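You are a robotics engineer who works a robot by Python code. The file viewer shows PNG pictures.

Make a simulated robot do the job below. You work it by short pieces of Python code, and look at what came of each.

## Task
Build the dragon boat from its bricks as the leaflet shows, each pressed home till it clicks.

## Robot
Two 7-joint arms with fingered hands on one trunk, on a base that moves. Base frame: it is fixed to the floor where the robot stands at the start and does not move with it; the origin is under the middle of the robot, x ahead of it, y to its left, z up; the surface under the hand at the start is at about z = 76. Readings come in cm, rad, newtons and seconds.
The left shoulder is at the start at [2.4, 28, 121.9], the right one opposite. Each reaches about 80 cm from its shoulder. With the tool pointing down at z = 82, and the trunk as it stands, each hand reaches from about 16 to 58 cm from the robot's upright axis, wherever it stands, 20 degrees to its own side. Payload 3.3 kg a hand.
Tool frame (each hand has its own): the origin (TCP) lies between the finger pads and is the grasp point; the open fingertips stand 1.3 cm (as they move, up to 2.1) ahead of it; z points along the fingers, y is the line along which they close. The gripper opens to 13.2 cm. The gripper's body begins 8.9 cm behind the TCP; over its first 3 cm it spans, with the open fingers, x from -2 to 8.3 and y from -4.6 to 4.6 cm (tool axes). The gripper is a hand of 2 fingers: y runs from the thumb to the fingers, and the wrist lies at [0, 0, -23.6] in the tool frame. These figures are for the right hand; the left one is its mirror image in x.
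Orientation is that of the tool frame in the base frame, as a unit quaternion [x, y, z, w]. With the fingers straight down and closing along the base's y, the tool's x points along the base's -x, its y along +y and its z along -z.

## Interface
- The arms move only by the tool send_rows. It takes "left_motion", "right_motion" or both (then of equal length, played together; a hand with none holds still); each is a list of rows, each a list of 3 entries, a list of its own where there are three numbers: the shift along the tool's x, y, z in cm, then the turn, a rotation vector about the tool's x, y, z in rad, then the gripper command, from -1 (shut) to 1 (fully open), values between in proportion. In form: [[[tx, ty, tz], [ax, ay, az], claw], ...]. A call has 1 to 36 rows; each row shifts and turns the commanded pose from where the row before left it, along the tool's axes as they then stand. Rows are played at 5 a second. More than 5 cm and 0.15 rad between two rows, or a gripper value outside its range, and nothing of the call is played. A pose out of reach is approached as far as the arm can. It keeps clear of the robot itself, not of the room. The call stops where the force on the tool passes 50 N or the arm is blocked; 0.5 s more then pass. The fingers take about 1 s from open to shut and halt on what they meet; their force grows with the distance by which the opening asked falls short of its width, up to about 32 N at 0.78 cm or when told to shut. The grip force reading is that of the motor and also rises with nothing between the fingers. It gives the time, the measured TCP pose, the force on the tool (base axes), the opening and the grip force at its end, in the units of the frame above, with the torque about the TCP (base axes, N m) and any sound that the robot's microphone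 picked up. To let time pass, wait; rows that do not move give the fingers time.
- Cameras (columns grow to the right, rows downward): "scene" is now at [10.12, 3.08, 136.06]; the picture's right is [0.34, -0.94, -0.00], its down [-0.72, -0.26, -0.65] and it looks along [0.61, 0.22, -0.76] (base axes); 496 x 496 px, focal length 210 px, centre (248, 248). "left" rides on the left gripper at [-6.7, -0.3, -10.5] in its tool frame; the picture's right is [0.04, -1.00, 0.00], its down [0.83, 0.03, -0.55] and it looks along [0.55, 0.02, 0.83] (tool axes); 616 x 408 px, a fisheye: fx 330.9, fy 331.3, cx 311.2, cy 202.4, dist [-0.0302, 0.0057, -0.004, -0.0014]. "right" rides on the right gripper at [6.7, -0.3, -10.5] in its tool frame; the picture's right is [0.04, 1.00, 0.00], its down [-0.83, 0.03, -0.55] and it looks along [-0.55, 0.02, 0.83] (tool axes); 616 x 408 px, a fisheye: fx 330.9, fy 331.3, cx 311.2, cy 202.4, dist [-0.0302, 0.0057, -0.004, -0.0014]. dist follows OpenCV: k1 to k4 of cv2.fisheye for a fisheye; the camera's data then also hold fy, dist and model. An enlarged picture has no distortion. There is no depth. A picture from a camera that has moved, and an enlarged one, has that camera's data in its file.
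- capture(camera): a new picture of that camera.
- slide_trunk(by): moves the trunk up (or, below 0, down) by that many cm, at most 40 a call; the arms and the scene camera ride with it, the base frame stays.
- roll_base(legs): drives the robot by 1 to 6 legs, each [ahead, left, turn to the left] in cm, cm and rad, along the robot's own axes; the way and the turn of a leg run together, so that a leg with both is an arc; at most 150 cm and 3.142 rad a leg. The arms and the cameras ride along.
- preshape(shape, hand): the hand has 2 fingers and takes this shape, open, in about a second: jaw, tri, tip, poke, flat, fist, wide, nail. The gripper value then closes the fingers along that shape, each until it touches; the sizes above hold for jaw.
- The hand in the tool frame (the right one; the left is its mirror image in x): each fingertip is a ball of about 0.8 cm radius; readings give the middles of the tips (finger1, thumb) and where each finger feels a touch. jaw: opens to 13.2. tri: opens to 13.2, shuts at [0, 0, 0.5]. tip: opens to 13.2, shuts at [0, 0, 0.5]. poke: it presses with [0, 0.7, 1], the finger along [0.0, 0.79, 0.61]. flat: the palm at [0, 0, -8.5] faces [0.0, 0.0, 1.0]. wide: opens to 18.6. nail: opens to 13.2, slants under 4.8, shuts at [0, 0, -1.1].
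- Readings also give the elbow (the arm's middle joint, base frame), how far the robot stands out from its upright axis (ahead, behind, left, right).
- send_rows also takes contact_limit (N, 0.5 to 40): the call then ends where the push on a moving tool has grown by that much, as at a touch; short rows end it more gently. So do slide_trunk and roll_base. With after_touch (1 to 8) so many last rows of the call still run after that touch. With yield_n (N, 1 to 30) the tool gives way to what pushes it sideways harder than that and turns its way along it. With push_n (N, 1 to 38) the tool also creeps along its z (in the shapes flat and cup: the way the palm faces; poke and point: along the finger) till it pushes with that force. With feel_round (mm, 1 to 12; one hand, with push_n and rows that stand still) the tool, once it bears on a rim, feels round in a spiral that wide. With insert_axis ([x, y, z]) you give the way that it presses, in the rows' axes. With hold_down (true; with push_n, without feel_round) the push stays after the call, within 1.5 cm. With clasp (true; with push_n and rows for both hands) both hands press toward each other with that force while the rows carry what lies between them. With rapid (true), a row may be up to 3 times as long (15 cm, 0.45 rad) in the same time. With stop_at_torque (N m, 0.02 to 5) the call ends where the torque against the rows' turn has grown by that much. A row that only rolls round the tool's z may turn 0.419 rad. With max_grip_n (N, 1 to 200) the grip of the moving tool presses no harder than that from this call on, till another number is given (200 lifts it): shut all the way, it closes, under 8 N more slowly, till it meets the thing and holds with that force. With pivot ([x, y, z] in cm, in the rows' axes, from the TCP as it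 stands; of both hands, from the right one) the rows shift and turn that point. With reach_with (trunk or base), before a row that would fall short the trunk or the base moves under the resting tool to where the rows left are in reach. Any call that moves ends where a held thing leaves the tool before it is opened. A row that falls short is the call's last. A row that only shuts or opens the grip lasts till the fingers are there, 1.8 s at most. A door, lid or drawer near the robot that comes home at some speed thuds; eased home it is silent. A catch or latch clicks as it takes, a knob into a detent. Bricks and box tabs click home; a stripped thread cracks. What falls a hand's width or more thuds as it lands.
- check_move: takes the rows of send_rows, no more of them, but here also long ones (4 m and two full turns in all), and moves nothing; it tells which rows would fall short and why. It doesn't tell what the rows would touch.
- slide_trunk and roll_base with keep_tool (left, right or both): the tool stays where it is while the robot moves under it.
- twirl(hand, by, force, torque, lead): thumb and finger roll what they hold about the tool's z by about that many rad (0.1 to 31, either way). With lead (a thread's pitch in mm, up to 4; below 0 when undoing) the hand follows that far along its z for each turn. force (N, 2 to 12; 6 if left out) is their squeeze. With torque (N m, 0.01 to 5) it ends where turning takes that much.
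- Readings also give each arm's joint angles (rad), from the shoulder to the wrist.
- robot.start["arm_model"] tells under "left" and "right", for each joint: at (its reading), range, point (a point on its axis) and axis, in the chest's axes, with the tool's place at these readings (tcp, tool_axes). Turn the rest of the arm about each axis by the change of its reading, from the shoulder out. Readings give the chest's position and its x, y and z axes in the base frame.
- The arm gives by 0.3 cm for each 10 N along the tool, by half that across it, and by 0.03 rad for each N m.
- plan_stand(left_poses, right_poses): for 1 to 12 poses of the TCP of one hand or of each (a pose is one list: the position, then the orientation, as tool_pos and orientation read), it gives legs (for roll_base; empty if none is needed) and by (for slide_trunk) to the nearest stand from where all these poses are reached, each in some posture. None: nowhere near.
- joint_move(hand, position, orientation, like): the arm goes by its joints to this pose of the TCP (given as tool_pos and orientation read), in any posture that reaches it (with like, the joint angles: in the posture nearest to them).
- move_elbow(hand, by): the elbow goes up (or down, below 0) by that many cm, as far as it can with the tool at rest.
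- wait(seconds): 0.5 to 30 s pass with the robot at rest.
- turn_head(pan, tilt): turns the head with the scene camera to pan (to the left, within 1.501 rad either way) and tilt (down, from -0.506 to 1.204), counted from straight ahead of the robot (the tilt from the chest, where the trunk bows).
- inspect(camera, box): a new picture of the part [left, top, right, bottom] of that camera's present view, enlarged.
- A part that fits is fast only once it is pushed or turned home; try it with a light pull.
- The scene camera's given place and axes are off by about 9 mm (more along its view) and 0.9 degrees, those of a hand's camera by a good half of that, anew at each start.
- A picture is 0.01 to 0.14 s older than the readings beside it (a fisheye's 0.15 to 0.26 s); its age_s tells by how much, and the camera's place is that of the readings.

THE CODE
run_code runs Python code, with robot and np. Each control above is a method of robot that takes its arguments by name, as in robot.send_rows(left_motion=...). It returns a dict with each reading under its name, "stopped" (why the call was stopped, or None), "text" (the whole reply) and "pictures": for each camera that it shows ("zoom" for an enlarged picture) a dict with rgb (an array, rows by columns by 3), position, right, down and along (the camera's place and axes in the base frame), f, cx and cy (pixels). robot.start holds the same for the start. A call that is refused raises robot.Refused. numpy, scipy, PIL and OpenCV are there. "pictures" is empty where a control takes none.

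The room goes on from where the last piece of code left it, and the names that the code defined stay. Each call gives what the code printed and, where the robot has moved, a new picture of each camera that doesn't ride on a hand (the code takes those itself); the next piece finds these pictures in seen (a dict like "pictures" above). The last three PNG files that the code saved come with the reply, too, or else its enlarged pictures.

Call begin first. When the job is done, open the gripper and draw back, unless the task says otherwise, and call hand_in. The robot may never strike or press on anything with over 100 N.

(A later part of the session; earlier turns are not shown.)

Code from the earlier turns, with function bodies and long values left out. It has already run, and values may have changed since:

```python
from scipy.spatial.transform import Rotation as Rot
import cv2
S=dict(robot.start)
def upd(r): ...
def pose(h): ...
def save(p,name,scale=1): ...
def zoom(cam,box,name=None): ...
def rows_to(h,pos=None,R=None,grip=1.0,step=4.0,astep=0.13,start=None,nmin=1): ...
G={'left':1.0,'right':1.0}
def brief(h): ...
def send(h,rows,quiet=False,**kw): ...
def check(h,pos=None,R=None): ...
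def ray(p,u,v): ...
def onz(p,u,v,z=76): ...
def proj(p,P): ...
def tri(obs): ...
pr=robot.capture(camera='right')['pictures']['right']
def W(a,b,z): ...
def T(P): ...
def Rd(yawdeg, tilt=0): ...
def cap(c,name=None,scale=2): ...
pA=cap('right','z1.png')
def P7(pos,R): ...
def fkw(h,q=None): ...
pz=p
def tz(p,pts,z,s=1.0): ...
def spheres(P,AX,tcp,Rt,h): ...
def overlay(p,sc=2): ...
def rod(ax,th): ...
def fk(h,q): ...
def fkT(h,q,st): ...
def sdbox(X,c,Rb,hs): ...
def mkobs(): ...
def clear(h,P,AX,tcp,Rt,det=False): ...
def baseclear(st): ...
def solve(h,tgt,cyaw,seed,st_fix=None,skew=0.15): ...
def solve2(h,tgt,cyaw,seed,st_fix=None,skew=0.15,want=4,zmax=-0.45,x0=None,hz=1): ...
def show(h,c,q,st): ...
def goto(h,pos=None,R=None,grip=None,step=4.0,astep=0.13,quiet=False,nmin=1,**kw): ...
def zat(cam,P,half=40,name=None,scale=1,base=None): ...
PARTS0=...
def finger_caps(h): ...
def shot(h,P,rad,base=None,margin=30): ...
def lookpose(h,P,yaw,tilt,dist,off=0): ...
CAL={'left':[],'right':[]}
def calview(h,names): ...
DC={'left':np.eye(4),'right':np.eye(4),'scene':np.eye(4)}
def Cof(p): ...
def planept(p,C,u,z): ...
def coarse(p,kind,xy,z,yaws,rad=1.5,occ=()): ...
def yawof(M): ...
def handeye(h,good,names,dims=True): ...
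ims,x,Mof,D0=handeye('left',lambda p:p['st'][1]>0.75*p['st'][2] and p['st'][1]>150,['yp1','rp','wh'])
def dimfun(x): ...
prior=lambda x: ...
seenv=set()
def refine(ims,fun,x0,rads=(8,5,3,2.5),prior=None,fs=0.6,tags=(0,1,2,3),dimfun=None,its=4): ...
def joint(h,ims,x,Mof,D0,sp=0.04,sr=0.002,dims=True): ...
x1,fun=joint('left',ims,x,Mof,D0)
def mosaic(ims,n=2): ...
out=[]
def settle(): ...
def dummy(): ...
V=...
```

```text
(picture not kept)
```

```python
YAW={'yp1':0.69,'rp':0.38,'wh':1.19,'r1':np.radians(162.5),'g22':None}
def localfits(h,rad=0.8):
    for p in CAL[h]:
        k,P=PARTS0[p['name']]
        yaws=np.radians(np.arange(0,90 if k=='b22' else 180,5)) if YAW.get(p['name']) is None else [YAW[p['name']]]
        sc,M=coarse(p,k,P,76.15,yaws,rad=rad)
        if M is None: p['M']=None; continue
        x,st=refine([p],lambda x,p:(Cof(p),[(k,Tp(*x))],()),[*M[:3,3],yawof(M)],rads=(10,6,4,3))
        p['M']=Tp(*x);p['st']=st[0]
        C=Cof(p); X,Tn,tg,I,J=visible(p,C,[(k,p['M'])],(),p['caps']); U,N=UN(p,C,X,Tn); Um,w=match(p,U,N,3)
        p['m']=(J,Um,N,w*np.where(tg==1,0.5,1)*np.where(tg==3,0.6,1))
        print(p['view'],p['name'],round(float(sc),1),x[:3].round(2),np.degrees(x[3]).round(1),st[0],end=' | ')
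def joint2(h,names,good,sp=0.04,sr=0.002,dims=True,fixz=None,extra=False):
    ims=[p for p in CAL[h] if p.get('M') is not None and p['name'] in names and good(p)]
    ix={n:i for i,n in enumerate(names)}; D0=DC[h].copy()
    def Mof(x,n): i=7+3*ix[n]; return Tp(x[i],x[i+1],x[6],x[i+2])
    x=np.r_[np.zeros(6),76.15,np.concatenate([[*np.median([p['M'][:2,3] for p in ims if p['name']==n],0),np.median([yawof(p['M']) for p in ims if p['name']==n])] for n in names])]
    n0=len(x); nv=max(p['view'] for p in ims)+1; keys=('H','sh','ro','ri','gap','pitch'); d0=np.array([DIM[k] for k in keys]); x=np.r_[x,d0,np.zeros(6*nv)]
    def res(x,split=False):
        D=dict(DIM);D.update(zip(keys,x[n0:n0+6])); mod={k:model(k,D)[0] for k in set(PARTS0[n][0] for n in names)}; out=[]
        for p in ims:
            v=x[n0+6+6*p['view']:n0+12+6*p['view']]; Tl=p['tool']; C=Tl@T6(v)@np.linalg.inv(Tl)@camT(p)@D0@T6(x[:6]); J,Um,N,w=p['m']
            out.append(((pin(p,C,ap(Mof(x,p['name']),mod[PARTS0[p['name']][0]][J]))-Um)*N).sum(1))
        return out if split else np.concatenate(out)
    pr=lambda x:np.r_[(x[n0+6:].reshape(-1,6)/np.array([sp]*3+[sr]*3)).ravel()*3,(x[n0:n0+6]-d0)*(np.array([1,1,1,1,1,1 if extra else 1e4]) if dims else 1e4)]
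    wa=np.concatenate([p['m'][3] for p in ims])
    for f in (50,10,3,1,0.7):
        r0=res(x);p0=pr(x);E=np.eye(len(x))*1e-5
        Jm=np.stack([(res(x+e)-r0)/1e-5 for e in E],1);Jp=np.stack([(pr(x+e)-p0)/1e-5 for e in E],1);dx=np.zeros(len(x))
        for it in range(3):
            ww=wa/np.sqrt(1+((r0+Jm@dx)/f)**2); dx=-np.linalg.lstsq(np.vstack([Jm*ww[:,None],Jp,np.eye(len(x))*1e-2]),np.r_[r0*ww,p0,np.zeros(len(x))],rcond=None)[0]
        x=x+dx
    Dn=D0@T6(x[:6]); print('\nDC',Dn[:3,3],np.degrees(Rot.from_matrix(Dn[:3,:3]).as_rotvec()),'z',x[6],x[7:n0],dict(zip(keys,x[n0:n0+6].round(3).tolist()))); print(x[n0+6:].reshape(-1,6)*[1,1,1,57,57,57])
    print([round(float(np.median(np.abs(o[p['m'][3]>0]))),2) for o,p in zip(res(x,True),ims)])
    return Dn,x
localfits('left')
Dn,xj=joint2('left',['yp1','rp','wh','r1'],lambda p:p['st'][1]>0.7*p['st'][2] and p['st'][1]>120 and p['st'][0]<0.7,extra=True)
```

```text
0 yp1 2.2 [41.62  6.   76.23] 39.7 (0.46, 249, 249) | 0 rp 2.0 [44.39 16.39 76.31] 22.0 (0.56, 270, 270) | 0 wh 2.5 [54.56 21.32 76.31] 68.7 (0.42, 203, 209) | 0 r1 1.0 [55.08  0.66 76.35] 163.2 (0.78, 125, 321) | 1 yp1 2.4 [41.88  6.19 76.13] 39.6 (0.52, 187, 187) | 1 rp 2.0 [44.67 16.55 76.18] 22.0 (0.48, 266, 270) | 1 wh 2.7 [54.89 21.46 76.16] 68.6 (0.52, 204, 209) | 2 yp1 2.8 [41.86  5.91 76.1 ] 39.5 (0.45, 267, 270) | 2 rp 2.6 [44.67 16.33 76.25] 21.8 (0.26, 252, 253) | 2 wh 2.5 [54.84 21.2  76.21] 68.4 (0.5, 212, 216) | 2 r1 1.1 [55.32  0.72 76.61] 162.9 (0.24, 25, 66) | 3 yp1 2.1 [41.75  6.18 76.21] 39.5 (0.62, 266, 267) | 3 rp 2.0 [44.51 16.5  76.33] 22.0 (0.71, 263, 264) | 3 wh 3.2 [54.78 21.46 76.26] 68.5 (0.41, 198, 202) | 3 r1 1.0 [55.18  0.79 76.29] 163.0 (0.59, 116, 312) | 4 yp1 2.8 [41.74  6.1  76.24] 39.6 (0.28, 249, 253) | 4 rp 2.5 [44.51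 16.45 76.36] 21.9 (0.28, 247, 247) | 4 wh 2.9 [54.7  21.36 76.28] 68.5 (0.41, 210, 216) | 4 r1 1.1 [55.25  0.7  76.29] 163.2 (0.47, 120, 356) | 5 yp1 2.2 [41.67  5.93 76.2 ] 39.6 (0.48, 249, 252) | 5 rp 2.1 [44.44 16.29 76.23] 22.0 (0.38, 244, 246) | 5 wh 2.5 [54.65 21.2  76.2 ] 68.6 (0.53, 200, 203) | 5 r1 1.0 [54.97  0.62 76.4 ] 160.9 (1.01, 59, 195) | 6 yp1 2.1 [41.83  5.98 76.1 ] 39.6 (0.59, 267, 270) | 6 rp 2.1 [44.62 16.4  76.2 ] 21.9 (0.36, 270, 270) | 6 wh 3.0 [54.78 21.27 76.17] 68.6 (0.42, 210, 216) | 6 r1 1.2 [55.22  0.76 76.4 ] 163.2 (0.53, 131, 352) | 7 yp1 2.3 [41.83  6.16 76.27] 39.7 (0.49, 267, 270) | 7 rp 2.2 [44.63 16.56 76.24] 21.9 (0.29, 222, 224) | 7 r1 1.1 [55.32  0.82 76.44] 163.4 (0.58, 55, 176) | 8 yp1 2.7 [41.78  5.92 76.09] 39.8 (0.5, 255, 264) | 8 rp 2.1 [44.62 16.35 76.12] 21.9 (0.68, 265, 270) | 9 yp1 2.4 [41.8   5.99 76.14] 39.7 (0.53, 257, 270) | 9 rp 2.1 [44.62 16.35 76.17] 21.9 (0.51, 268, 270) | 10 yp1 2.5 [41.85  5.93 76.23] 39.6 (0.47, 267, 270) | 10 rp 2.2 [44.67 16.29 76.18] 21.7 (0.37, 269, 270) | 11 yp1 2.6 [41.94  6.04 76.04] 39.8 (0.54, 262, 270) | 11 rp 2.0 [44.71 16.46 76.04] 22.1 (0.43, 267, 270) | 11 wh 2.9 [54.85 21.33 76.05] 68.7 (0.31, 205, 216) | numpy/_core/fromnumeric.py:3860: RuntimeWarning: Mean of empty slice.
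  return _methods._mean(a, axis=axis, dtype=dtype,
numpy/_core/_methods.py:144: RuntimeWarning: invalid value encountered in scalar divide
  ret = ret.dtype.type(ret / rcount)
Traceback (most recent call last):
  File "code30", line 38, in <module>
    Dn,xj=joint2('left',['yp1','rp','wh','r1'],lambda p:p['st'][1]>0.7*p['st'][2] and p['st'][1]>120 and p['st'][0]<0.7,extra=True)
          ~~~~~~^^^^^^^^^^^^^^^^^^^^^^^^^^^^^^^^^^^^^^^^^^^^^^^^^^^^^^^^^^^^^^^^^^^^^^^^^^^^^^^^^^^^^^^^^^^^^^^^^^^^^^^^^^^^^^^^^^^
  File "code30", line 18, in joint2
    x=np.r_[np.zeros(6),76.15,np.concatenate([[*np.median([p['M'][:2,3] for p in ims if p['name']==n],0),np.median([yawof(p['M']) for p in ims if p['name']==n])] for n in names])]
                                              ^^^^^^^^^^^^^^^^^^^^^^^^^^^^^^^^^^^^^^^^^^^^^^^^^^^^^^^^^^^^^^^^^^^^^^^^^^^^^^^^^^^^^^^^^^^^^^^^^^^^^^^^^^^^^^^^^^^
TypeError: Value after * must be an iterable, not numpy.float64
at 75 s; pictures: none, as the robot has not moved
```

```python
good=lambda p:p['st'][1]>0.7*p['st'][2] and p['st'][1]>120 and p['st'][0]<0.75
Dn,xj=joint2('left',['yp1','rp','wh'],good,extra=True)
Dn,xj=joint2('left',['yp1','rp','wh'],good,extra=False)
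rr=[p for p in CAL['left'] if p['name']=='r1' and p.get('M') is not None]
save(mosaic([draw(p,Cof(p),[('b24',p['M'])],caps=p['caps'],sc=1.0) for p in (rr[0],rr[3])]),'z1.png')
```

```text
DC [-0.689  0.585  1.248] [-0.122 -0.247 -0.529] z 76.16324067403423 [41.688  6.064  0.677 44.646 16.391  0.368 54.852 21.108  1.181] {'H': 1.91, 'sh': 0.417, 'ro': 0.469, 'ri': 0.294, 'gap': 0.025, 'pitch': 1.602}
[[ 0.09  -0.007  0.091 -0.049  0.051  0.09 ]
 [-0.024  0.042 -0.024 -0.074 -0.018  0.067]
 [-0.031 -0.003  0.052  0.047 -0.019 -0.089]
 [-0.085  0.033 -0.023 -0.02  -0.072 -0.054]
 [ 0.045 -0.007  0.057 -0.051  0.014 -0.014]
 [ 0.075 -0.06   0.059 -0.015 -0.048 -0.037]
 [-0.056  0.01  -0.017 -0.053 -0.031 -0.061]
 [ 0.071 -0.019  0.04   0.008  0.056  0.026]
 [-0.068  0.014 -0.041  0.092 -0.013 -0.046]
 [ 0.009  0.042 -0.03  -0.002  0.034 -0.001]
 [ 0.01   0.073 -0.056 -0.026  0.055 -0.008]
 [-0.036 -0.119 -0.108  0.143 -0.013  0.126]]
[0.34, 0.39, 0.39, 0.56, 0.45, 0.4, 0.35, 0.36, 0.33, 0.51, 0.56, 0.34, 0.24, 0.43, 0.39, 0.45, 0.55, 0.56, 0.5, 0.32, 0.28, 0.37, 0.3, 0.72, 0.7, 0.52, 0.48, 0.38, 0.51, 0.46, 0.73, 0.45]

DC [-0.689  0.583  1.263] [-0.12  -0.246 -0.529] z 76.16653768418918 [41.69   6.07   0.677 44.646 16.389  0.368 54.843 21.102  1.181] {'H': 1.908, 'sh': 0.417, 'ro': 0.468, 'ri': 0.294, 'gap': 0.025, 'pitch': 1.6}
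[[ 0.089 -0.008  0.09  -0.046  0.051  0.089]
 [-0.021  0.046 -0.024 -0.078 -0.015  0.068]
 [-0.035  0.001  0.053  0.045 -0.021 -0.088]
 [-0.079  0.029 -0.023 -0.018 -0.07  -0.055]
 [ 0.046 -0.007  0.063 -0.051  0.012 -0.014]
 [ 0.073 -0.06   0.057 -0.015 -0.049 -0.037]
 [-0.057  0.01  -0.017 -0.054 -0.031 -0.061]
 [ 0.069 -0.02   0.039  0.009  0.056  0.026]
 [-0.067  0.012 -0.041  0.094 -0.012 -0.047]
 [ 0.008  0.045 -0.033 -0.006  0.034  0.   ]
 [ 0.01   0.073 -0.057 -0.026  0.054 -0.008]
 [-0.036 -0.121 -0.108  0.145 -0.012  0.126]]
[0.32, 0.4, 0.39, 0.55, 0.45, 0.4, 0.35, 0.36, 0.33, 0.51, 0.57, 0.35, 0.26, 0.44, 0.4, 0.44, 0.54, 0.56, 0.49, 0.32, 0.28, 0.36, 0.3, 0.72, 0.7, 0.52, 0.49, 0.38, 0.51, 0.44, 0.73, 0.46]
at 75 s; pictures: z1.png
```

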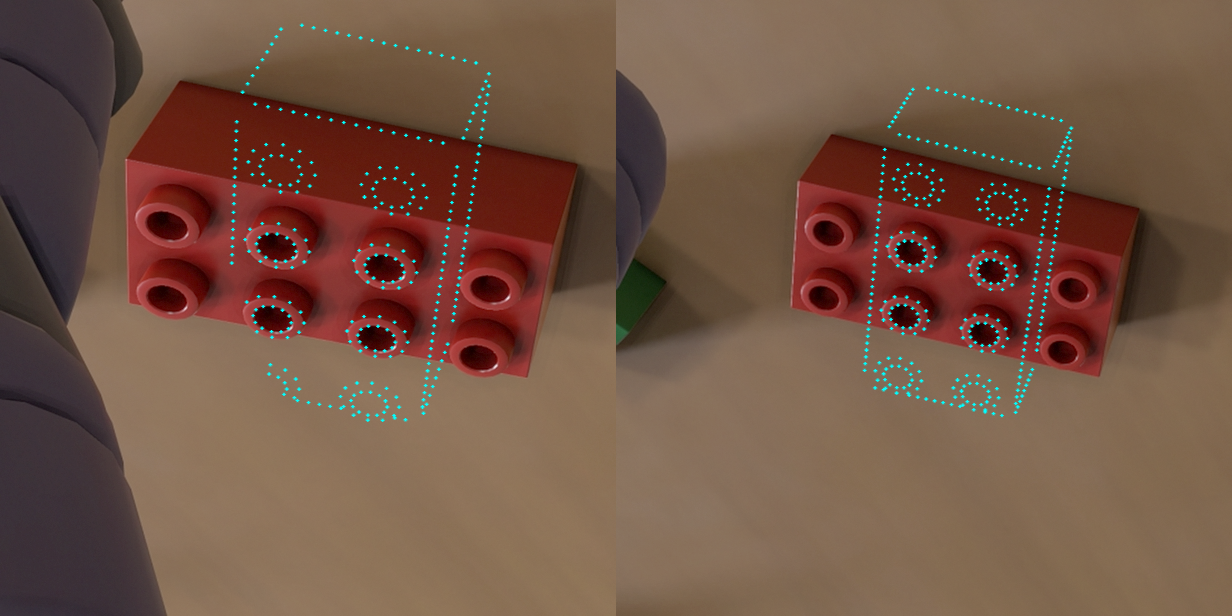

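```python
DC['left']=Dn; DIM.update(sh=0.42,ro=0.468,ri=0.294,gap=0.022); ZT=76.15
YAW['r1']=np.radians(72.5); YAW['yp1']=0.677
goto('left',[28,36,92],Rd(0,0))
V=[([42,-2,85],0,0),([36,-9,87],0,0),([48,-8,88],0,0),([38,2,86],0,0),([44,-4,97],0,0),([48,-3,85],0,15),([48,-2,86],0,-12),([48,-6,86],50,0),([48,-2,86],-60,0),([50,-3,86],-120,0),([50,-4,87],-170,0),([46,-5,86],-170,-20)]
for pos,yaw,tilt in V:
    goto('right',pos,Rd(yaw,tilt),quiet=True); settle(); print(pose('right')[0],S['right_joint angles'][6],calview('right',['yp1','r1','g22','rp']))
dummy()
```

```text
left pos [27.79, 36.0, 91.8] q [-0.001, 1.0, -0.004, 0.001] F [-0.4, -0.4, -0.2] T [-0.01, -0.01, -0.01] w 13.18 gf 0.0 stop None
[42.15 -1.94 84.94] 1.398 ['yp1', 'r1', 'g22', 'rp']
[35.97 -9.18 87.02] 1.618 ['yp1', 'r1', 'g22', 'rp']
[48.11 -7.94 88.06] 1.14 ['yp1', 'r1', 'g22']
SHORT ["right hand out of reach, approached as far as the arm can: row 4 (row 4: the arm would meet the robot's body; short by 3.2 cm and 0.0 rad)", "right joints allow a turn about the tool's z of: [1.745, 0.0]"]
[40.35 -0.31 86.59] 1.426 ['yp1', 'r1', 'g22', 'rp']
[44.01 -3.85 97.11] 1.276 ['yp1', 'r1', 'g22', 'rp']
[47.98 -2.96 84.86] 1.433 ['r1', 'g22']
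SHORT ["right hand out of reach, approached as far as the arm can: row 2 (row 2: the arm would meet the robot's body; short by 0.3 cm and 0.105 rad)", "right joints allow a turn about the tool's z of: [1.745, -0.175]"]
[47.97 -2.83 85.23] 1.237 ['r1', 'g22', 'rp']
[47.99 -5.92 85.83] 0.41 ['yp1', 'r1', 'g22', 'rp']
SHORT ["right hand out of reach, approached as far as the arm can: row 1 (row 1: the arm would meet the robot's body; short by 0.3 cm and 0.122 rad)", "right joints allow a turn about the tool's z of: [0.0, -0.349]"]
[47.98 -5.92 85.82] 0.41 ['yp1', 'r1', 'g22', 'rp']
SHORT ["right hand out of reach, approached as far as the arm can: row 1 (row 1: the arm would meet the robot's body; short by 0.2 cm and 0.122 rad)", "right joints allow a turn about the tool's z of: [0.0, -0.349]"]
[47.98 -5.92 85.82] 0.41 ['yp1', 'r1', 'g22', 'rp']
SHORT ["right hand out of reach, approached as far as the arm can: row 1 (row 1: the arm would meet the robot's body; short by 0.2 cm and 0.122 rad)", "right joints allow a turn about the tool's z of: [0.0, -0.349]"]
[47.99 -5.92 85.82] 0.41 ['yp1', 'r1', 'g22', 'rp']
SHORT ["right hand out of reach, approached as far as the arm can: row 1 (row 1: the arm would meet the robot's body; short by 0.1 cm and 0.122 rad)", "right joints allow a turn about the tool's z of: [0.0, -0.349]"]
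[47.98 -5.92 85.82] 0.41 ['yp1', 'r1', 'g22', 'rp']
at 97 s; pictures: scene, z0.png
```

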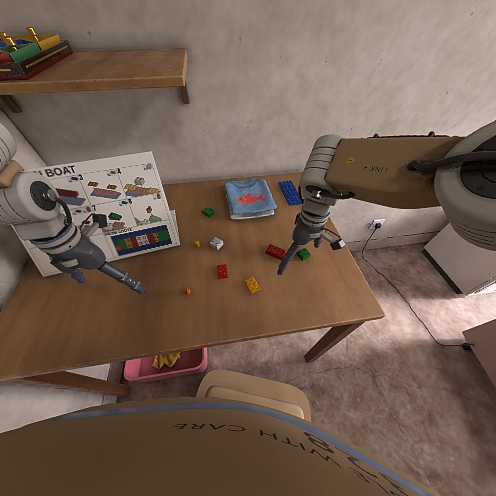

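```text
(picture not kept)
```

```python
CAL['right']=[p for p in CAL['right'] if p['view']<=7]
V=[([49,-12,87],50,0),([52,-11,86],100,0),([56,-8,88],150,10),([54,-10,88],180,0),([48,-12,86],90,15),([45,-13,86],20,0)]
for pos,yaw,tilt in V:
    goto('right',pos,Rd(yaw,tilt),quiet=True); settle(); print(pose('right')[0],S['right_joint angles'],calview('right',['yp1','r1','g22','rp']))
PARTS0['r1']=('b24',[55.4,0.5,77.4])
localfits('right',rad=1.6)
dummy()
```

```text
[ 48.91 -12.24  87.24] [1.7, -0.105, -2.21, 0.867, -1.119, 0.487, 0.18] ['yp1', 'r1', 'g22', 'rp']
[ 51.55 -10.98  85.93] [1.599, -0.297, -2.559, 0.501, -0.939, 0.831, -0.557] ['yp1', 'r1', 'g22', 'rp']
SHORT ['right hand out of reach, approached as far as the arm can: row 1 (row 1: joint 3 at its end (1 is at the shoulder); short by 0.8 cm and 0.122 rad)', "right joints allow a turn about the tool's z of: [0.175, -2.443]"]
[ 51.45 -11.04  86.  ] [1.609, -0.283, -2.527, 0.525, -0.951, 0.81, -0.576] ['yp1', 'r1', 'g22', 'rp']
SHORT ['right hand out of reach, approached as far as the arm can: row 2 (row 2: joint 3 at its end (1 is at the shoulder); short by 0.4 cm and 0.07 rad)', "right joints allow a turn about the tool's z of: [0.175, -2.269]"]
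[ 51.63 -10.67  86.29] [1.62, -0.286, -2.552, 0.539, -0.92, 0.826, -0.721] ['yp1', 'r1', 'g22', 'rp']
[ 47.92 -12.09  85.98] [1.614, 0.213, -1.979, 1.129, -0.984, 0.34, -0.576] ['yp1', 'r1', 'g22', 'rp']
[ 45.18 -12.88  85.94] [1.63, 0.068, -1.958, 1.154, -1.23, 0.192, 0.764] ['yp1', 'r1', 'g22', 'rp']
0 yp1 2.6 [41.3   5.99 75.56] 39.2 (0.54, 265, 270) | 0 r1 2.1 [54.87  0.56 75.32] 72.3 (0.63, 343, 346) | 0 g22 2.3 [55.93 -8.75 75.12] 40.3 (0.61, 203, 209) | 0 rp 2.4 [44.25 16.49 75.47] 21.4 (0.62, 257, 262) | 1 yp1 2.1 [41.11  5.92 75.8 ] 39.5 (0.39, 73, 134) | 1 r1 2.3 [54.82  0.7  75.39] 72.5 (0.55, 335, 341) | 1 g22 2.4 [55.98 -8.56 75.15] 40.6 (0.58, 196, 204) | 1 rp 2.7 [44.23 16.69 75.46] 21.4 (0.62, 250, 255) | 2 yp1 2.8 [41.36  6.07 75.65] 39.4 (0.41, 264, 270) | 2 r1 2.0 [54.79  0.63 75.52] 72.5 (0.88, 352, 360) | 2 g22 1.9 [55.95 -8.58 75.1 ] 40.4 (0.69, 213, 216) | 3 yp1 2.2 [41.32  6.06 75.46] 39.2 (0.35, 243, 246) | 3 r1 2.0 [54.87  0.6  75.3 ] 72.4 (0.7, 340, 346) | 3 g22 2.4 [55.97 -8.71 75.08] 40.4 (0.56, 204, 209) | 3 rp 2.1 [44.2  16.42 75.51] 21.4 (0.76, 201, 231) | 4 yp1 3.2 [41.31  6.27 75.64] 39.3 (0.47, 265, 270) | 4 r1 2.6 [54.85  0.86 75.33] 72.6 (0.54, 353, 360) | 4 g22 2.5 [55.93 -8.43 75.04] 40.5 (0.48, 211, 216) | 4 rp 2.9 [44.2  16.7  75.53] 21.5 (0.5, 264, 270) | 5 r1 2.1 [54.88  0.56 75.39] 72.5 (0.83, 344, 349) | 5 g22 1.9 [55.89 -8.67 75.26] 40.3 (0.71, 204, 209) | 6 r1 2.2 [55.04  0.56 75.29] 72.6 (0.71, 350, 352) | 6 g22 2.0 [56.06 -8.71 75.15] 40.4 (0.77, 210, 212) | 6 rp 2.4 [44.4  16.47 75.39] 21.5 (0.52, 249, 262) | 7 yp1 1.7 [41.35  5.84 75.51] 39.1 (0.63, 132, 185) | 7 r1 2.0 [54.9   0.44 75.23] 72.8 (0.82, 353, 355) | 7 g22 2.0 [55.85 -8.87 75.16] 40.4 (0.54, 213, 216) | 8 yp1 1.1 [42.54 21.13 64.83] 50.0 (0.1, 35, 35) | 8 r1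 1.9 [54.98  0.45 75.27] 72.6 (0.55, 346, 352) | 8 g22 1.9 [55.84 -8.93 75.35] 40.2 (0.67, 189, 193) | 9 yp1 2.2 [41.57  5.69 75.41] 39.1 (0.82, 253, 257) | 9 r1 2.0 [55.08  0.31 75.13] 72.6 (0.62, 350, 352) | 9 g22 1.6 [56.01 -9.01 75.17] 40.3 (0.45, 208, 216) | 9 rp 2.4 [44.41 16.19 75.31] 20.9 (0.59, 238, 254) | 10 yp1 2.3 [41.7   5.65 75.44] 39.1 (0.81, 255, 257) | 10 r1 2.0 [55.2   0.26 75.21] 72.7 (0.67, 350, 352) | 10 g22 1.7 [56.15 -9.04 75.23] 40.4 (0.45, 210, 216) | 10 rp 2.3 [44.53 16.17 75.33] 21.0 (0.59, 239, 254) | 11 yp1 2.5 [41.7   5.69 75.37] 39.0 (0.73, 250, 258) | 11 r1 1.9 [55.19  0.24 75.17] 72.6 (0.63, 350, 353) | 11 g22 1.6 [56.13 -9.04 75.19] 40.3 (0.44, 209, 216) | 11 rp 2.3 [44.59 16.07 75.29] 21.0 (0.63, 245, 255) | 12 yp1 2.2 [41.55  5.76 75.29] 39.0 (0.86, 252, 257) | 12 r1 2.0 [55.09  0.4  75.07] 72.8 (0.77, 306, 310) | 12 g22 1.7 [55.61 -9.43 76.  ] 41.0 (0.92, 157, 212) | 12 rp 2.4 [44.36 16.31 75.18] 21.3 (0.66, 237, 255) | 13 yp1 2.4 [41.23  5.7  75.7 ] 39.3 (0.74, 257, 262) | 13 r1 2.2 [54.8   0.46 75.37] 72.8 (0.62, 345, 351) | 13 g22 2.0 [55.91 -8.76 75.12] 40.6 (0.68, 207, 210) | 13 rp 2.7 [44.11 16.4  75.56] 21.5 (0.49, 239, 253) |
at 108 s; pictures: scene, z0.png
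```

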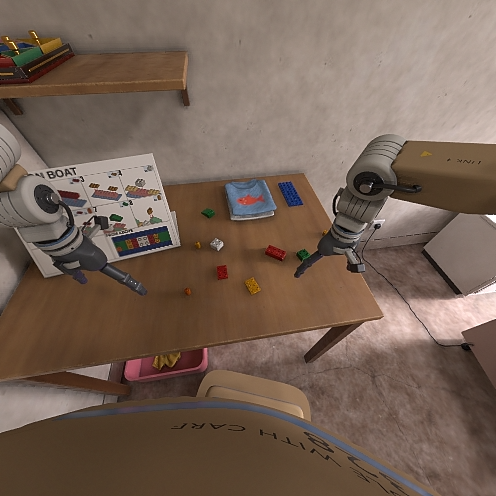

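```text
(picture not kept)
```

```python
good=lambda p:p['st'][1]>0.85*p['st'][2] and p['st'][1]>150 and p['st'][0]<0.9
DnR,xr=joint2('right',['yp1','rp','r1','g22'],good,dims=False,sp=0.06,sr=0.0015)
```

```text
DC [ 0.167  0.51  -0.197] [ 0.085 -0.636 -0.241] z 75.69438625937414 [41.68   6.064  0.682 44.581 16.431  0.371 55.187  0.525  1.268 56.122
 -8.753  0.705] {'H': 1.92, 'sh': 0.42, 'ro': 0.468, 'ri': 0.294, 'gap': 0.022, 'pitch': 1.6}
[[-0.015  0.057  0.023  0.017 -0.035 -0.018]
 [-0.025 -0.03  -0.    -0.029 -0.016  0.071]
 [ 0.003 -0.047  0.012  0.062 -0.034  0.001]
 [-0.     0.034 -0.009 -0.048  0.002  0.017]
 [-0.014 -0.1   -0.022  0.023 -0.015  0.043]
 [-0.016  0.022  0.064  0.011  0.013 -0.02 ]
 [ 0.117  0.036 -0.027 -0.025  0.026  0.003]
 [-0.011 -0.068  0.022  0.044  0.017  0.021]
 [ 0.048  0.002 -0.001  0.024  0.035 -0.063]
 [ 0.018 -0.053 -0.038 -0.001  0.039 -0.042]
 [-0.013  0.073  0.018 -0.057 -0.    -0.005]
 [ 0.003  0.001 -0.02  -0.023 -0.012 -0.11 ]
 [-0.035  0.007 -0.027 -0.001 -0.    -0.016]
 [-0.06   0.067  0.005  0.002 -0.02   0.118]]
[0.66, 0.55, 0.48, 0.78, 0.5, 0.63, 0.72, 0.63, 0.59, 0.55, 0.62, 0.61, 0.5, 0.62, 0.53, 0.37, 0.44, 0.39, 0.59, 0.61, 0.54, 0.48, 0.62, 0.66, 0.64, 0.52, 0.71, 0.68, 0.57, 0.46, 0.71, 0.66, 0.49, 0.52, 0.67, 0.66, 0.48, 0.47, 0.73, 0.89, 0.76, 0.71, 0.8, 0.51, 0.83, 0.79]
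at 108 s; pictures: none, as the robot has not moved
```

```python
DC['right']=DnR
def grip(h,g,quiet=True,**kw):
    G[h]=g; return send(h,[[[0,0,0],[0,0,0],g]],quiet=quiet,**kw)
goto('right',[42,-16,84],Rd(0,0))
for sh in ['jaw','tip','nail']:
    upd(robot.preshape(shape=sh,hand='right'))
    for g in [0.2,-0.3,-0.5,-0.75,-1]:
        grip('right',g); print(sh,g,S['right_width'],S['right_fingertips'],S['right_grip_force'])
        if g==-0.5: pp=zat('right',pose('right')[0],70); save(pp,'z_%s.png'%sh)
upd(robot.preshape(shape='jaw',hand='right')); G['right']=1
print(robot.wait(seconds=0.5)['text'])
```

```text
right pos [42.04, -16.02, 83.9] q [0.0, 1.0, 0.0, 0.001] F [-0.8, 0.7, -0.1] T [0.01, 0.0, 0.01] w 13.18 gf 0.0 stop None
jaw 0.2 8.04 [[0.0, 4.66, 0.58], [0.04, -5.03, 0.51]] 0.0
jaw -0.3 4.33 [[0.02, 2.8, 0.44], [0.06, -3.08, 0.49]] 0.1
jaw -0.5 3.11 [[-0.02, 2.08, 0.5], [-0.02, -2.28, 0.49]] 0.1
jaw -0.75 1.3 [[0.04, 0.72, 0.31], [-0.02, -1.03, 0.28]] 0.0
jaw -1 0.03 [[0.08, 0.58, 0.53], [-0.02, -0.5, 0.39]] 32.1
tip 0.2 7.86 [[-0.11, 4.64, 0.47], [0.05, -4.82, 0.46]] 0.0
tip -0.3 4.54 [[-0.04, 3.13, 0.54], [-0.02, -3.11, 0.58]] 0.1
tip -0.5 3.23 [[-0.01, 2.32, 0.51], [0.01, -2.46, 0.4]] 0.1
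tip -0.75 1.59 [[0.03, 1.36, 0.52], [0.04, -1.59, 0.39]] 0.0
tip -1 0.0 [[0.01, 0.44, 0.54], [0.01, -0.59, 0.4]] 32.3
nail 0.2 7.75 [[0.0, 4.52, 0.53], [0.01, -4.83, 0.53]] 0.1
nail -0.3 4.72 [[-0.03, 3.05, -1.11], [-0.04, -3.2, -1.02]] 0.0
nail -0.5 3.0 [[-0.08, 2.42, -1.07], [-0.04, -2.46, -1.08]] 0.0
nail -0.75 1.46 [[-0.04, 1.23, -1.21], [0.02, -1.53, -1.26]] 0.1
nail -1 0.0 [[0.03, 0.42, -1.05], [-0.01, -0.68, -1.27]] 31.4
time_s: 131.8
left_tool_pos: [27.76, 36.14, 91.7]
left_orientation: [-0.001, 1.0, -0.005, 0.001]
left_ft_force: [-0.4, 0.3, 0.0]
left_mean force: [-0.17, -0.04, 0.29]
left_wrist_torque: [-0.04, -0.02, 0.02]
left_width: 13.18
left_grip_force: 0.0
left_shape: jaw
left_fingertips: [[0.02, 7.41, 0.49], [0.0, -7.43, 0.53]]
left_joint angles: [2.096, 1.073, -2.218, 2.328, -1.262, 0.038, -1.953]
left_elbow: [17.18, 52.75, 128.41]
right_tool_pos: [42.02, -16.0, 83.91]
right_orientation: [-0.001, 1.0, -0.001, 0.0]
right_ft_force: [0.6, 0.1, 0.8]
right_mean force: [0.03, 0.16, -0.3]
right_wrist_torque: [0.02, -0.03, 0.01]
right_width: 13.16
right_grip_force: 0.1
right_shape: jaw
right_fingertips: [[0.0, 7.41, 0.66], [-0.06, -7.47, 0.59]]
right_joint angles: [1.607, 0.23, -1.941, 1.426, -1.21, 0.065, 1.204]
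right_elbow: [31.6, -32.2, 121.72]
trunk travel left (down, up): [-50.0, 26.1]
robot x, y, heading: [0.01, -0.3, -0.003]
stands out: [46.4, 28.0, 59.6, 39.0]
chest position: [0.95, 0.24, 122.21]
chest axes: [[0.9997, 0.0, -0.0227], [0.0, 1.0, -0.0012], [0.0227, 0.0012, 0.9997]]
head pan, tilt: [0.199, 0.901]
at 132 s; pictures: scene, z_jaw.png, z_tip.png, z_nail.png
```

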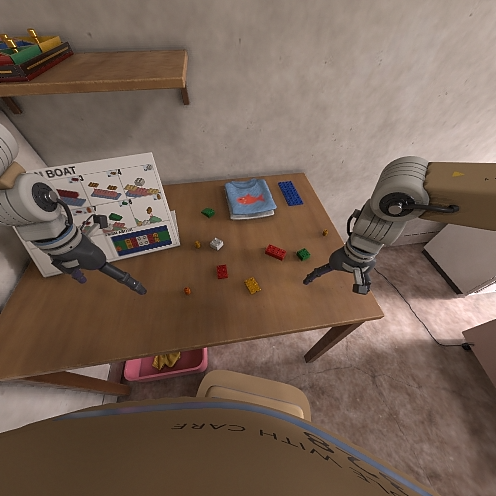

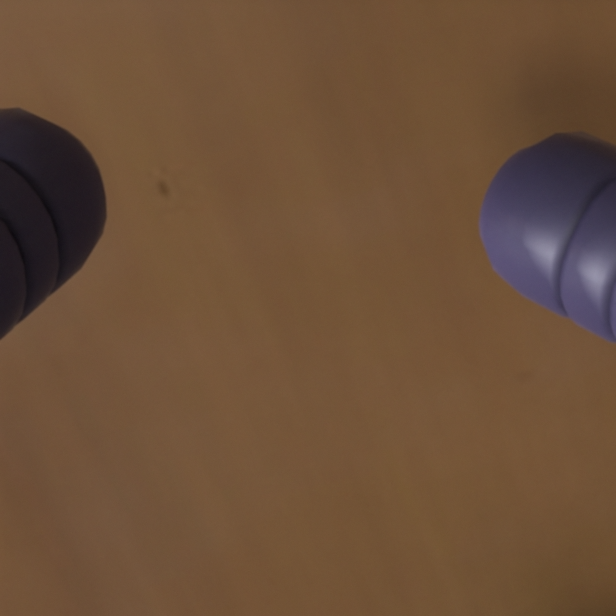

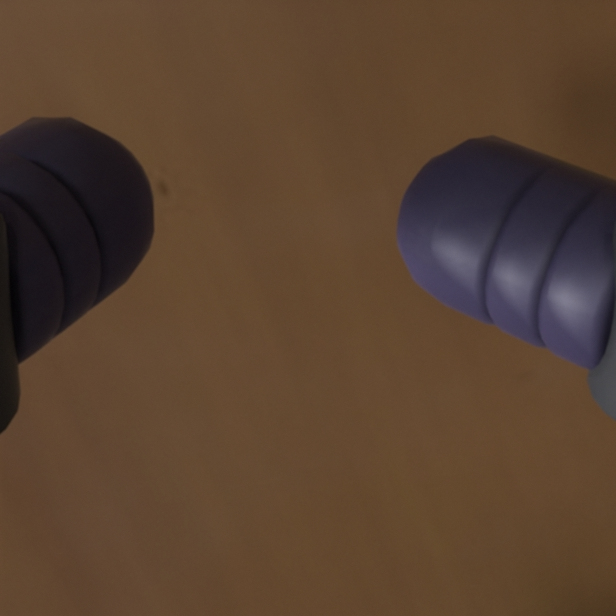

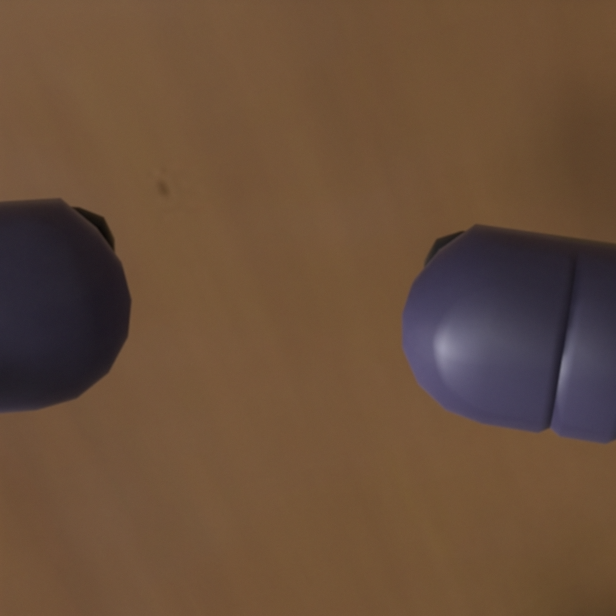

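```python
def gw(w): return float(np.clip(w/13.18*2-1,-1,1))
def touchdown(h,dist=2.0,lim=2.0,step=0.15,direction=(0,0,-1),**kw):
    p,R=pose(h); d=R.inv().apply(np.array(direction,float))*step
    r=send(h,[[list(map(float,d)),[0,0,0],G[h]]]*int(np.ceil(dist/step)),quiet=True,contact_limit=lim,**kw); return r
def extra(r): return [l for l in r['text'].split('\n') if not any(l.startswith(k+':') for k in S0keys)]
S0keys=[k for k in robot.start.keys()]
for h,xy in [('right',[42,-16]),('left',[28,36])]:
    grip(h,gw(4.3)); goto(h,[*xy,78.6],Rd(0,0),quiet=True); settle()
    r=touchdown(h,2.2); print(extra(r)); settle(); print(brief(h),S[h+'_mean force'],S[h+'_fingertips'])
    pp=cap(h); E=np.linalg.inv(Tm(pose(h)[1],pose(h)[0]))@camT(pp); print(E[:3,3],pp['position'])
    pp=zat(h,pose(h)[0]+[0,0,-0.5],100); pp['hand']=h; pp['tool']=Tm(pose(h)[1],pose(h)[0])
    im=cv2.resize(pp['rgb'],None,fx=1,fy=1).copy();C=Cof(pp)
    for ft in S[h+'_fingertips']:
        c=ap(pp['tool'],ft); d=c-C[:3,3];e1=np.cross(d,[0,0,1.]);e1/=np.linalg.norm(e1);e2=np.cross(d/np.linalg.norm(d),e1)
        for t in np.linspace(0,6.28,40):
            u=pin(pp,C,c+0.8*(np.cos(t)*e1+np.sin(t)*e2))[0]; cv2.circle(im,(int(u[0]),int(u[1])),1,(0,255,0),-1)
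    save(im,'z_%s.png'%h)
    goto(h,[*xy,85],quiet=True)
```

```text
["right joints allow a turn about the tool's z of: [2.094, -4.363]", "stopped in row 11 (right hand): the force on the tool changed by as much as was asked; the commanded pose now lies on the row's line, as far along as the tool got"]
right pos [41.92, -16.07, 77.43] q [-0.001, 1.0, -0.001, 0.0] F [-0.1, 0.3, 0.7] T [0.01, 0.01, 0.0] w 4.37 gf 0.0 stop None [0.12, -0.59, 0.7] [[0.02, 2.84, 0.45], [-0.05, -3.04, 0.45]]
[  6.801  -0.317 -10.539] [ 35.12 -16.38  87.97]
["left joints allow a turn about the tool's z of: [0.873, -5.236]", "stopped in row 10 (left hand): the force on the tool changed by as much as was asked; the commanded pose now lies on the row's line, as far along as the tool got"]
left pos [27.89, 36.07, 77.39] q [-0.002, 1.0, 0.001, 0.001] F [0.8, -0.2, 0.4] T [-0.02, -0.02, -0.02] w 4.36 gf 0.0 stop None [-0.13, 0.36, 0.19] [[0.05, 2.97, 0.54], [0.05, -3.03, 0.49]]
[ -6.621  -0.195 -10.717] [34.49 35.88 88.12]
at 148 s; pictures: scene, z_right.png, z_left.png
```

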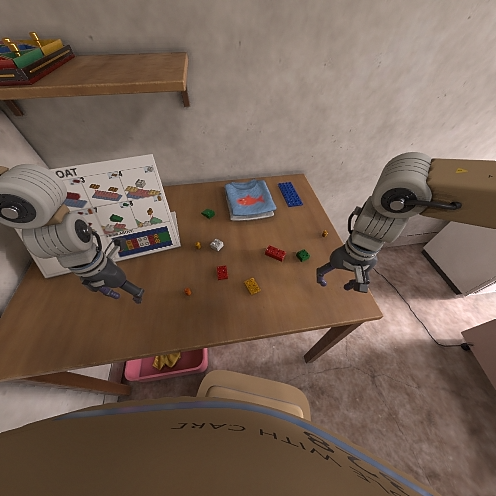

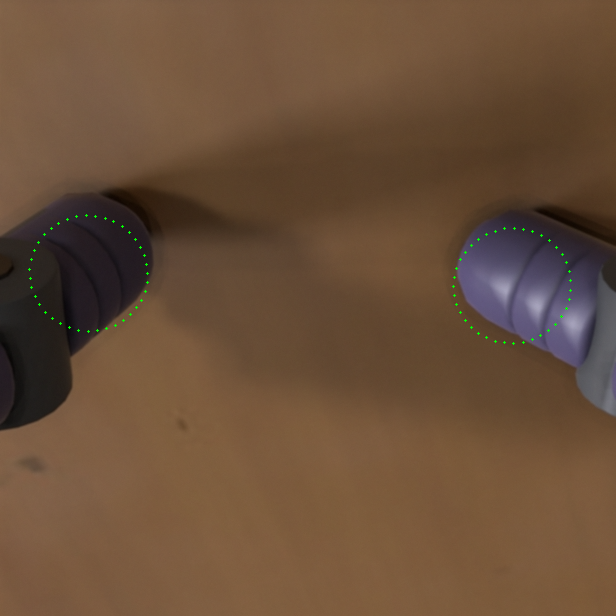

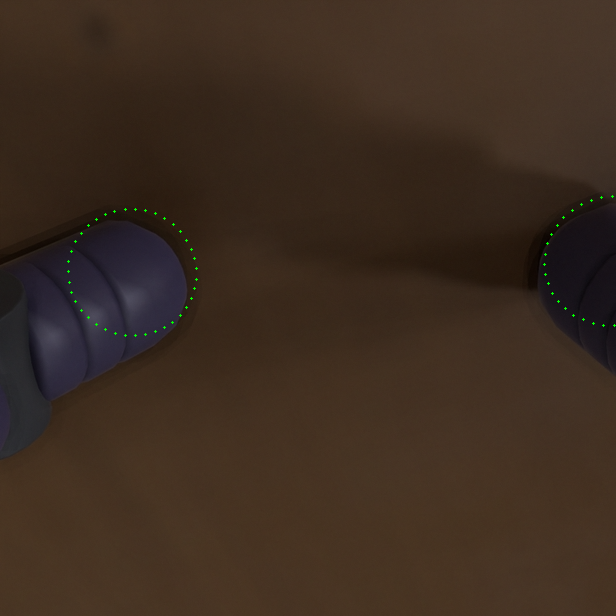

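```python
ZT=76.0
tzc=np.array([0,-0.55,0.835])
DC['left']=DC['left']@T6(np.r_[tzc*0.18,0,0,0]); DC['right']=DC['right']@T6(np.r_[-tzc*0.34,0,0,0])
def fix(p,h):
    q=dict(p); C=camT(p)@DC[h]; q.update(position=C[:3,3],right=C[:3,0],down=C[:3,1],along=C[:3,2]); return q
print(DC['left'].tolist(),DC['right'].tolist())
goto('right',[38,-30,90],Rd(0,0),grip=1)
for pos,R in [([22,-48,85],Rd(90,0)),([22,-50,80],Rd(80,15))]:
    print(check('right',pos,R))
goto('right',[24,-50,90],Rd(80,0)); settle()
pB1=fix(cap('right','z1.png'),'right')
```

```text
[[0.9999481839430903, 0.00923520891650314, -0.004282562922393214, -0.6900697161343731], [-0.009226219445213416, 0.999955202695513, 0.0021141137444551285, 0.4840807619482128], [0.00430189535722129, -0.002074492334107097, 0.9999885950239091, 1.4136268133817527], [0.0, 0.0, 0.0, 1.0]] [[0.9999296203544087, 0.004198291161108608, -0.011096336747551254, 0.17120506100260288], [-0.004214839803363253, 0.9999900394191411, -0.00146839638272834, 0.6976893394711257], [0.01109006146603723, 0.0015150623193064372, 0.9999373555992638, -0.4805428225641593], [0.0, 0.0, 0.0, 1.0]]
right pos [37.99, -30.06, 90.03] q [-0.001, 1.0, 0.0, 0.001] F [0.3, 0.0, 0.6] T [0.02, 0.0, 0.0] w 13.18 gf 0.1 stop None
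every row is in reach
right fingertips at the last pose, as now bent (base frame): [[14.5, -47.9, 84.4], [29.4, -48.0, 84.4]]
every row is in reach
right fingertips at the last pose, as now bent (base frame): [[14.6, -48.5, 79.4], [29.3, -51.1, 79.4]]
right pos [24.39, -49.49, 89.82] q [-0.625, 0.781, 0.003, -0.001] F [-0.1, -0.4, 0.0] T [0.03, 0.03, 0.03] w 13.19 gf 0.2 stop None
at 153 s; pictures: scene, z1.png
```

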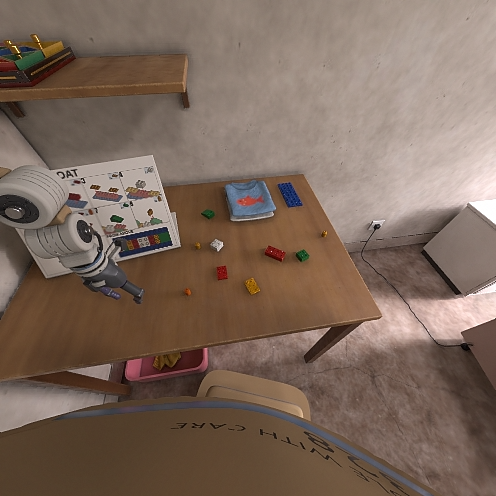

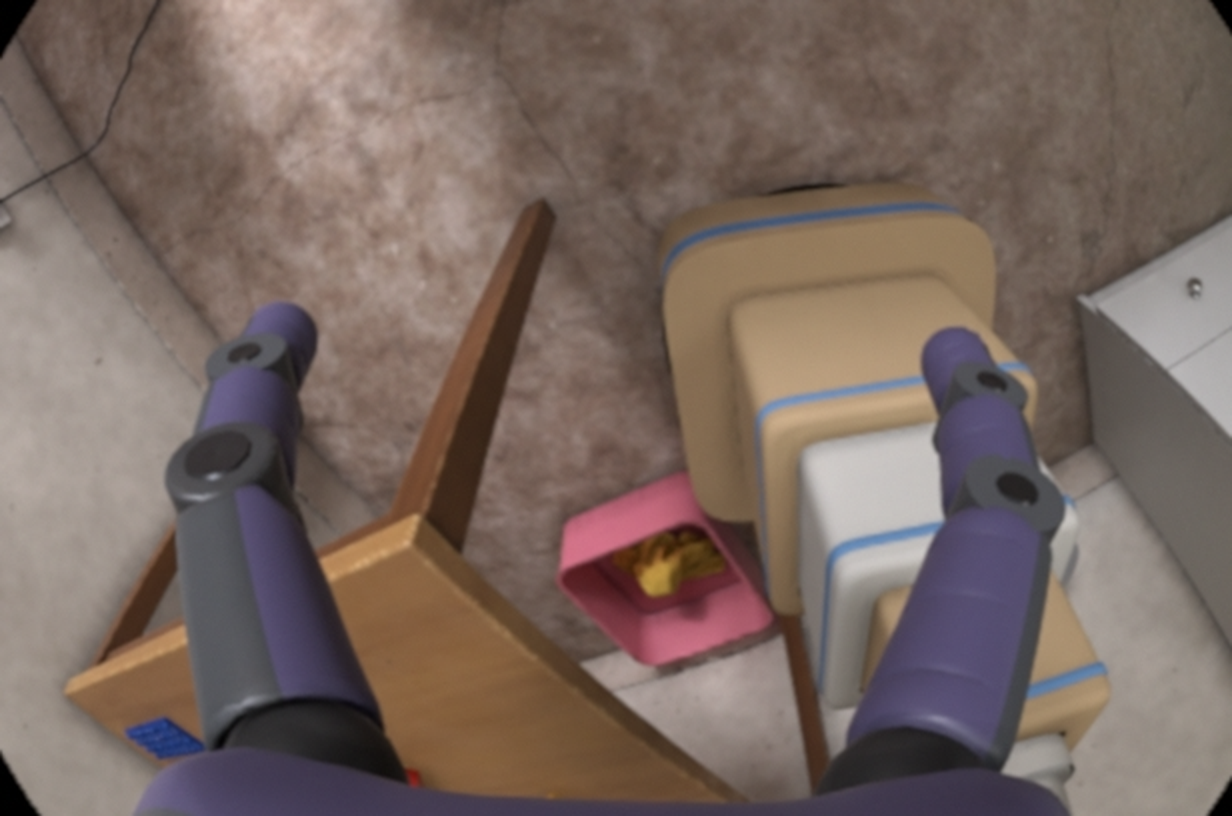

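```python
print(check('right',[12,-52,82],Rd(70,30)))
goto('right',[12,-52,82],Rd(70,30)); settle()
pB2=fix(cap('right','z1.png'),'right')
```

```text
every row is in reach
right fingertips at the last pose, as now bent (base frame): [[5.1, -49.2, 81.6], [19.1, -54.2, 81.6]]
right pos [12.13, -52.12, 81.89] q [-0.557, 0.79, 0.148, 0.211] F [0.0, -1.3, -0.4] T [-0.01, 0.02, -0.05] w 13.19 gf 0.0 stop None
at 156 s; pictures: scene, z1.png
```

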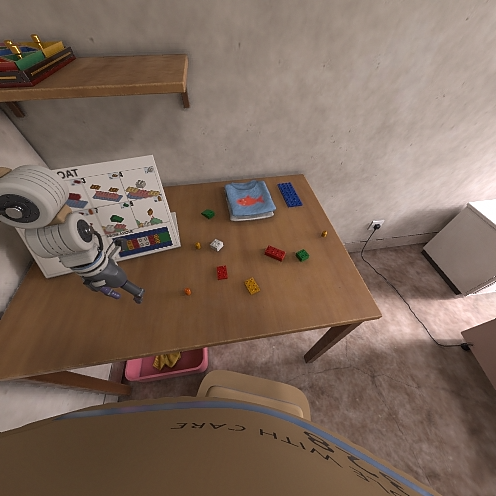

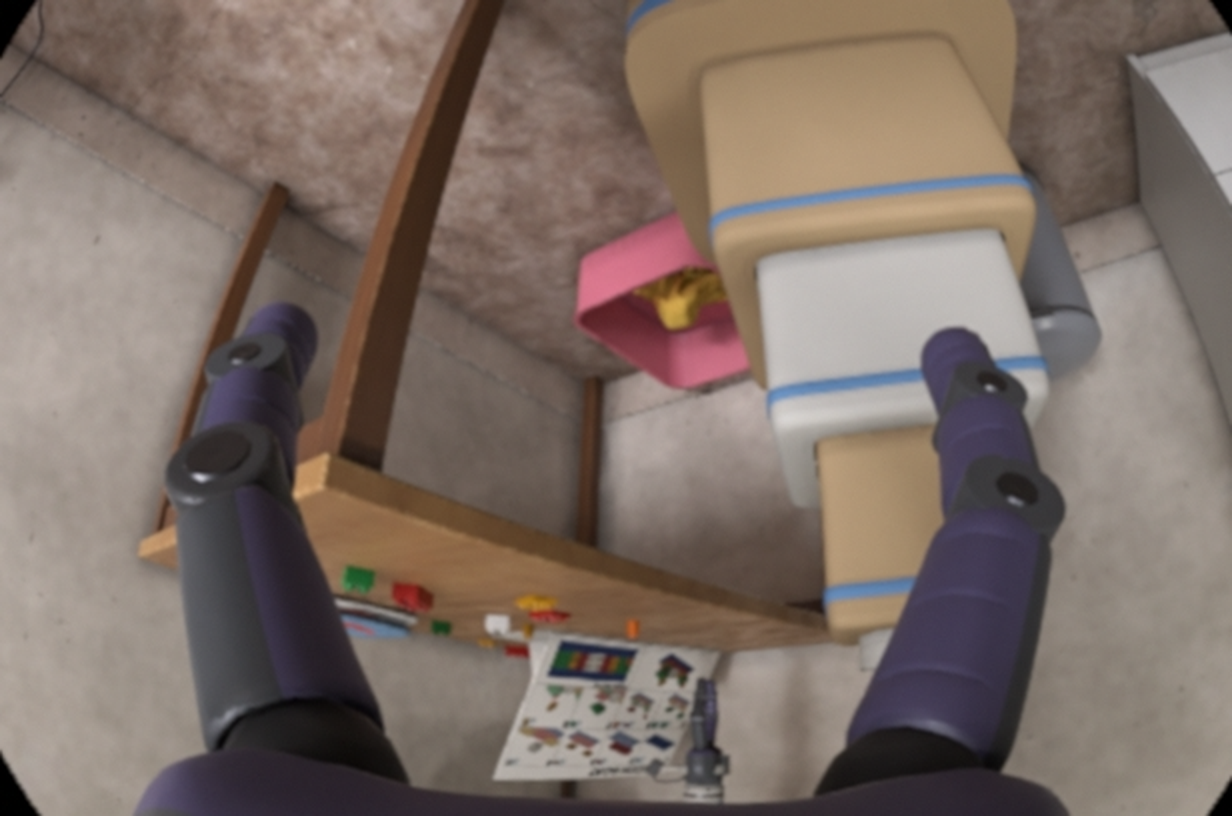

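```python
np.set_printoptions(precision=2)
def t2(*o): return tri([(p,u/2,v/2) for p,u,v in o])
print('low seg blue FR',t2((pB1,765,410),(pB2,718,217)),'BR',t2((pB1,1025,368),(pB2,1025,180)))
print('low seg foot FR',t2((pB1,735,305),(pB2,705,70)))
print('mid seg blue FR',t2((pB1,835,550),(pB2,772,395)),'top seg BR?',onz(pB2,828/2,595/2,79.2))
print('table corner',T(t2((pB1,412,543),(pB2,325,487))),T(t2((pB1,418,515),(pB2,328,455))),'back',T(t2((pB1,68,692),(pB2,140,556))))
print('tub far right',T(t2((pB1,560,572),(pB2,578,320))),T(t2((pB1,650,665),(pB2,680,388))))
for z in (14,18): print('base outline',z,[onz(pB1,u/2,v/2,z)[:2] for u,v in [(665,290),(680,245),(800,215),(940,205),(993,280),(695,495),(730,520)]])
print('leg foot',T(onz(pB1,543/2,200/2,0)),T(onz(pB1,556/2,215/2,0)))
print('tub bottom',T(onz(pB1,688/2,474/2,0)),T(onz(pB1,565/2,522/2,0)))
ps=seen['scene']
print('tub rim scene',[T(onz(ps,u,v,16)) for u,v in [(124,378),(207,372),(208,350)]])
pAf=fix(pA,'right'); prf=fix(pr,'right')
print('leaf TR',T(t2((pAf,890,616),(pB2,495,779))),'BR',T(t2((pAf,974,290),(pB2,533,632))),'BL',T(t2((pAf,1135,388),(pB2,722,650))))
print('bracket',T(t2((pAf,638,675),(pB2,569,782))))
pzf=fix(pz,'right')
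print(tz(pzf,[(185,402),(254,399),(182,425),(248,422),(179,448),(245,444)],77.06,1.5).mean(0))
print(tz(pzf,[(370,543),(431,545),(493,547),(554,548),(348,562),(407,564),(468,565),(528,567)],78.34,1.5).mean(0))
print(tz(pzf,[(591,641),(625,626)],78.34,1.5))
print('foot',tz(pzf,[(358,135),(610,0),(690,240)],76.2,1.5))
print('wall',tz(pzf,[(0,478),(400,592),(765,710),(920,683)],76,1.5))
print('blue',[T(onz(pAf,u/2,v/2,z)) for u,v,z in [(342,125,76),(428,152,76),(368,272,76.7),(300,256,76.7)]])
```

```text
low seg blue FR [ 15.5  -15.15  44.21] BR [-16.13 -15.34  44.29]
low seg foot FR [ 15.21 -15.81  19.56]
mid seg blue FR [ 12.3  -12.15  62.61] top seg BR? [ 8.86 -6.95 79.2 ]
table corner [ 26.15 -43.84  75.83] [ 26.25 -44.02  73.56] back [ 94.35 -44.6   76.32]
tub far right [60.59 14.37 17.48] [64.02 55.03 13.9 ]
base outline 14 [array([ 24.4 , -17.07]), array([ 21.27, -23.54]), array([  3.88, -25.54]), array([-18.01, -24.92]), array([-28.17, -11.63]), array([24.84, 22.32]), array([19.16, 29.7 ])]
base outline 18 [array([ 24.34, -18.84]), array([ 21.35, -25.02]), array([  4.77, -26.93]), array([-16.12, -26.34]), array([-25.82, -13.66]), array([24.76, 18.73]), array([19.34, 25.78])]
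leg foot [ 28.05 -42.33   0.  ] [ 27.67 -39.11   0.  ]
tub bottom [34.36 18.19  0.  ] [62.84 16.73  0.  ]
tub rim scene [array([33.14, 56.29, 16.  ]), array([29.35, 15.8 , 16.  ]), array([39.47, 14.91, 16.  ])]
leaf TR [ 75.25  16.16 102.68] BR [60.39  9.9  77.48] BL [53.7  54.76 76.16]
bracket [-36.68 -92.85  93.45]
[91.71 26.92 77.06]
[92.01 36.77 78.34]
[[94.15 46.47 78.34]
 [92.67 45.84 78.34]]
foot [[80.11 17.05 76.2 ]
 [73.37 15.62 76.2 ]
 [78.82 27.11 76.2 ]]
wall [[100.07  28.42  76.  ]
 [ 99.28  45.05  76.  ]
 [ 99.35  64.78  76.  ]
 [ 94.34  65.27  76.  ]]
blue [array([ 76.75, -36.27,  76.  ]), array([ 76.27, -30.12,  76.  ]), array([ 92.36, -29.2 ,  76.7 ]), array([ 93.28, -35.35,  76.7 ])]
at 156 s; pictures: none, as the robot has not moved
```

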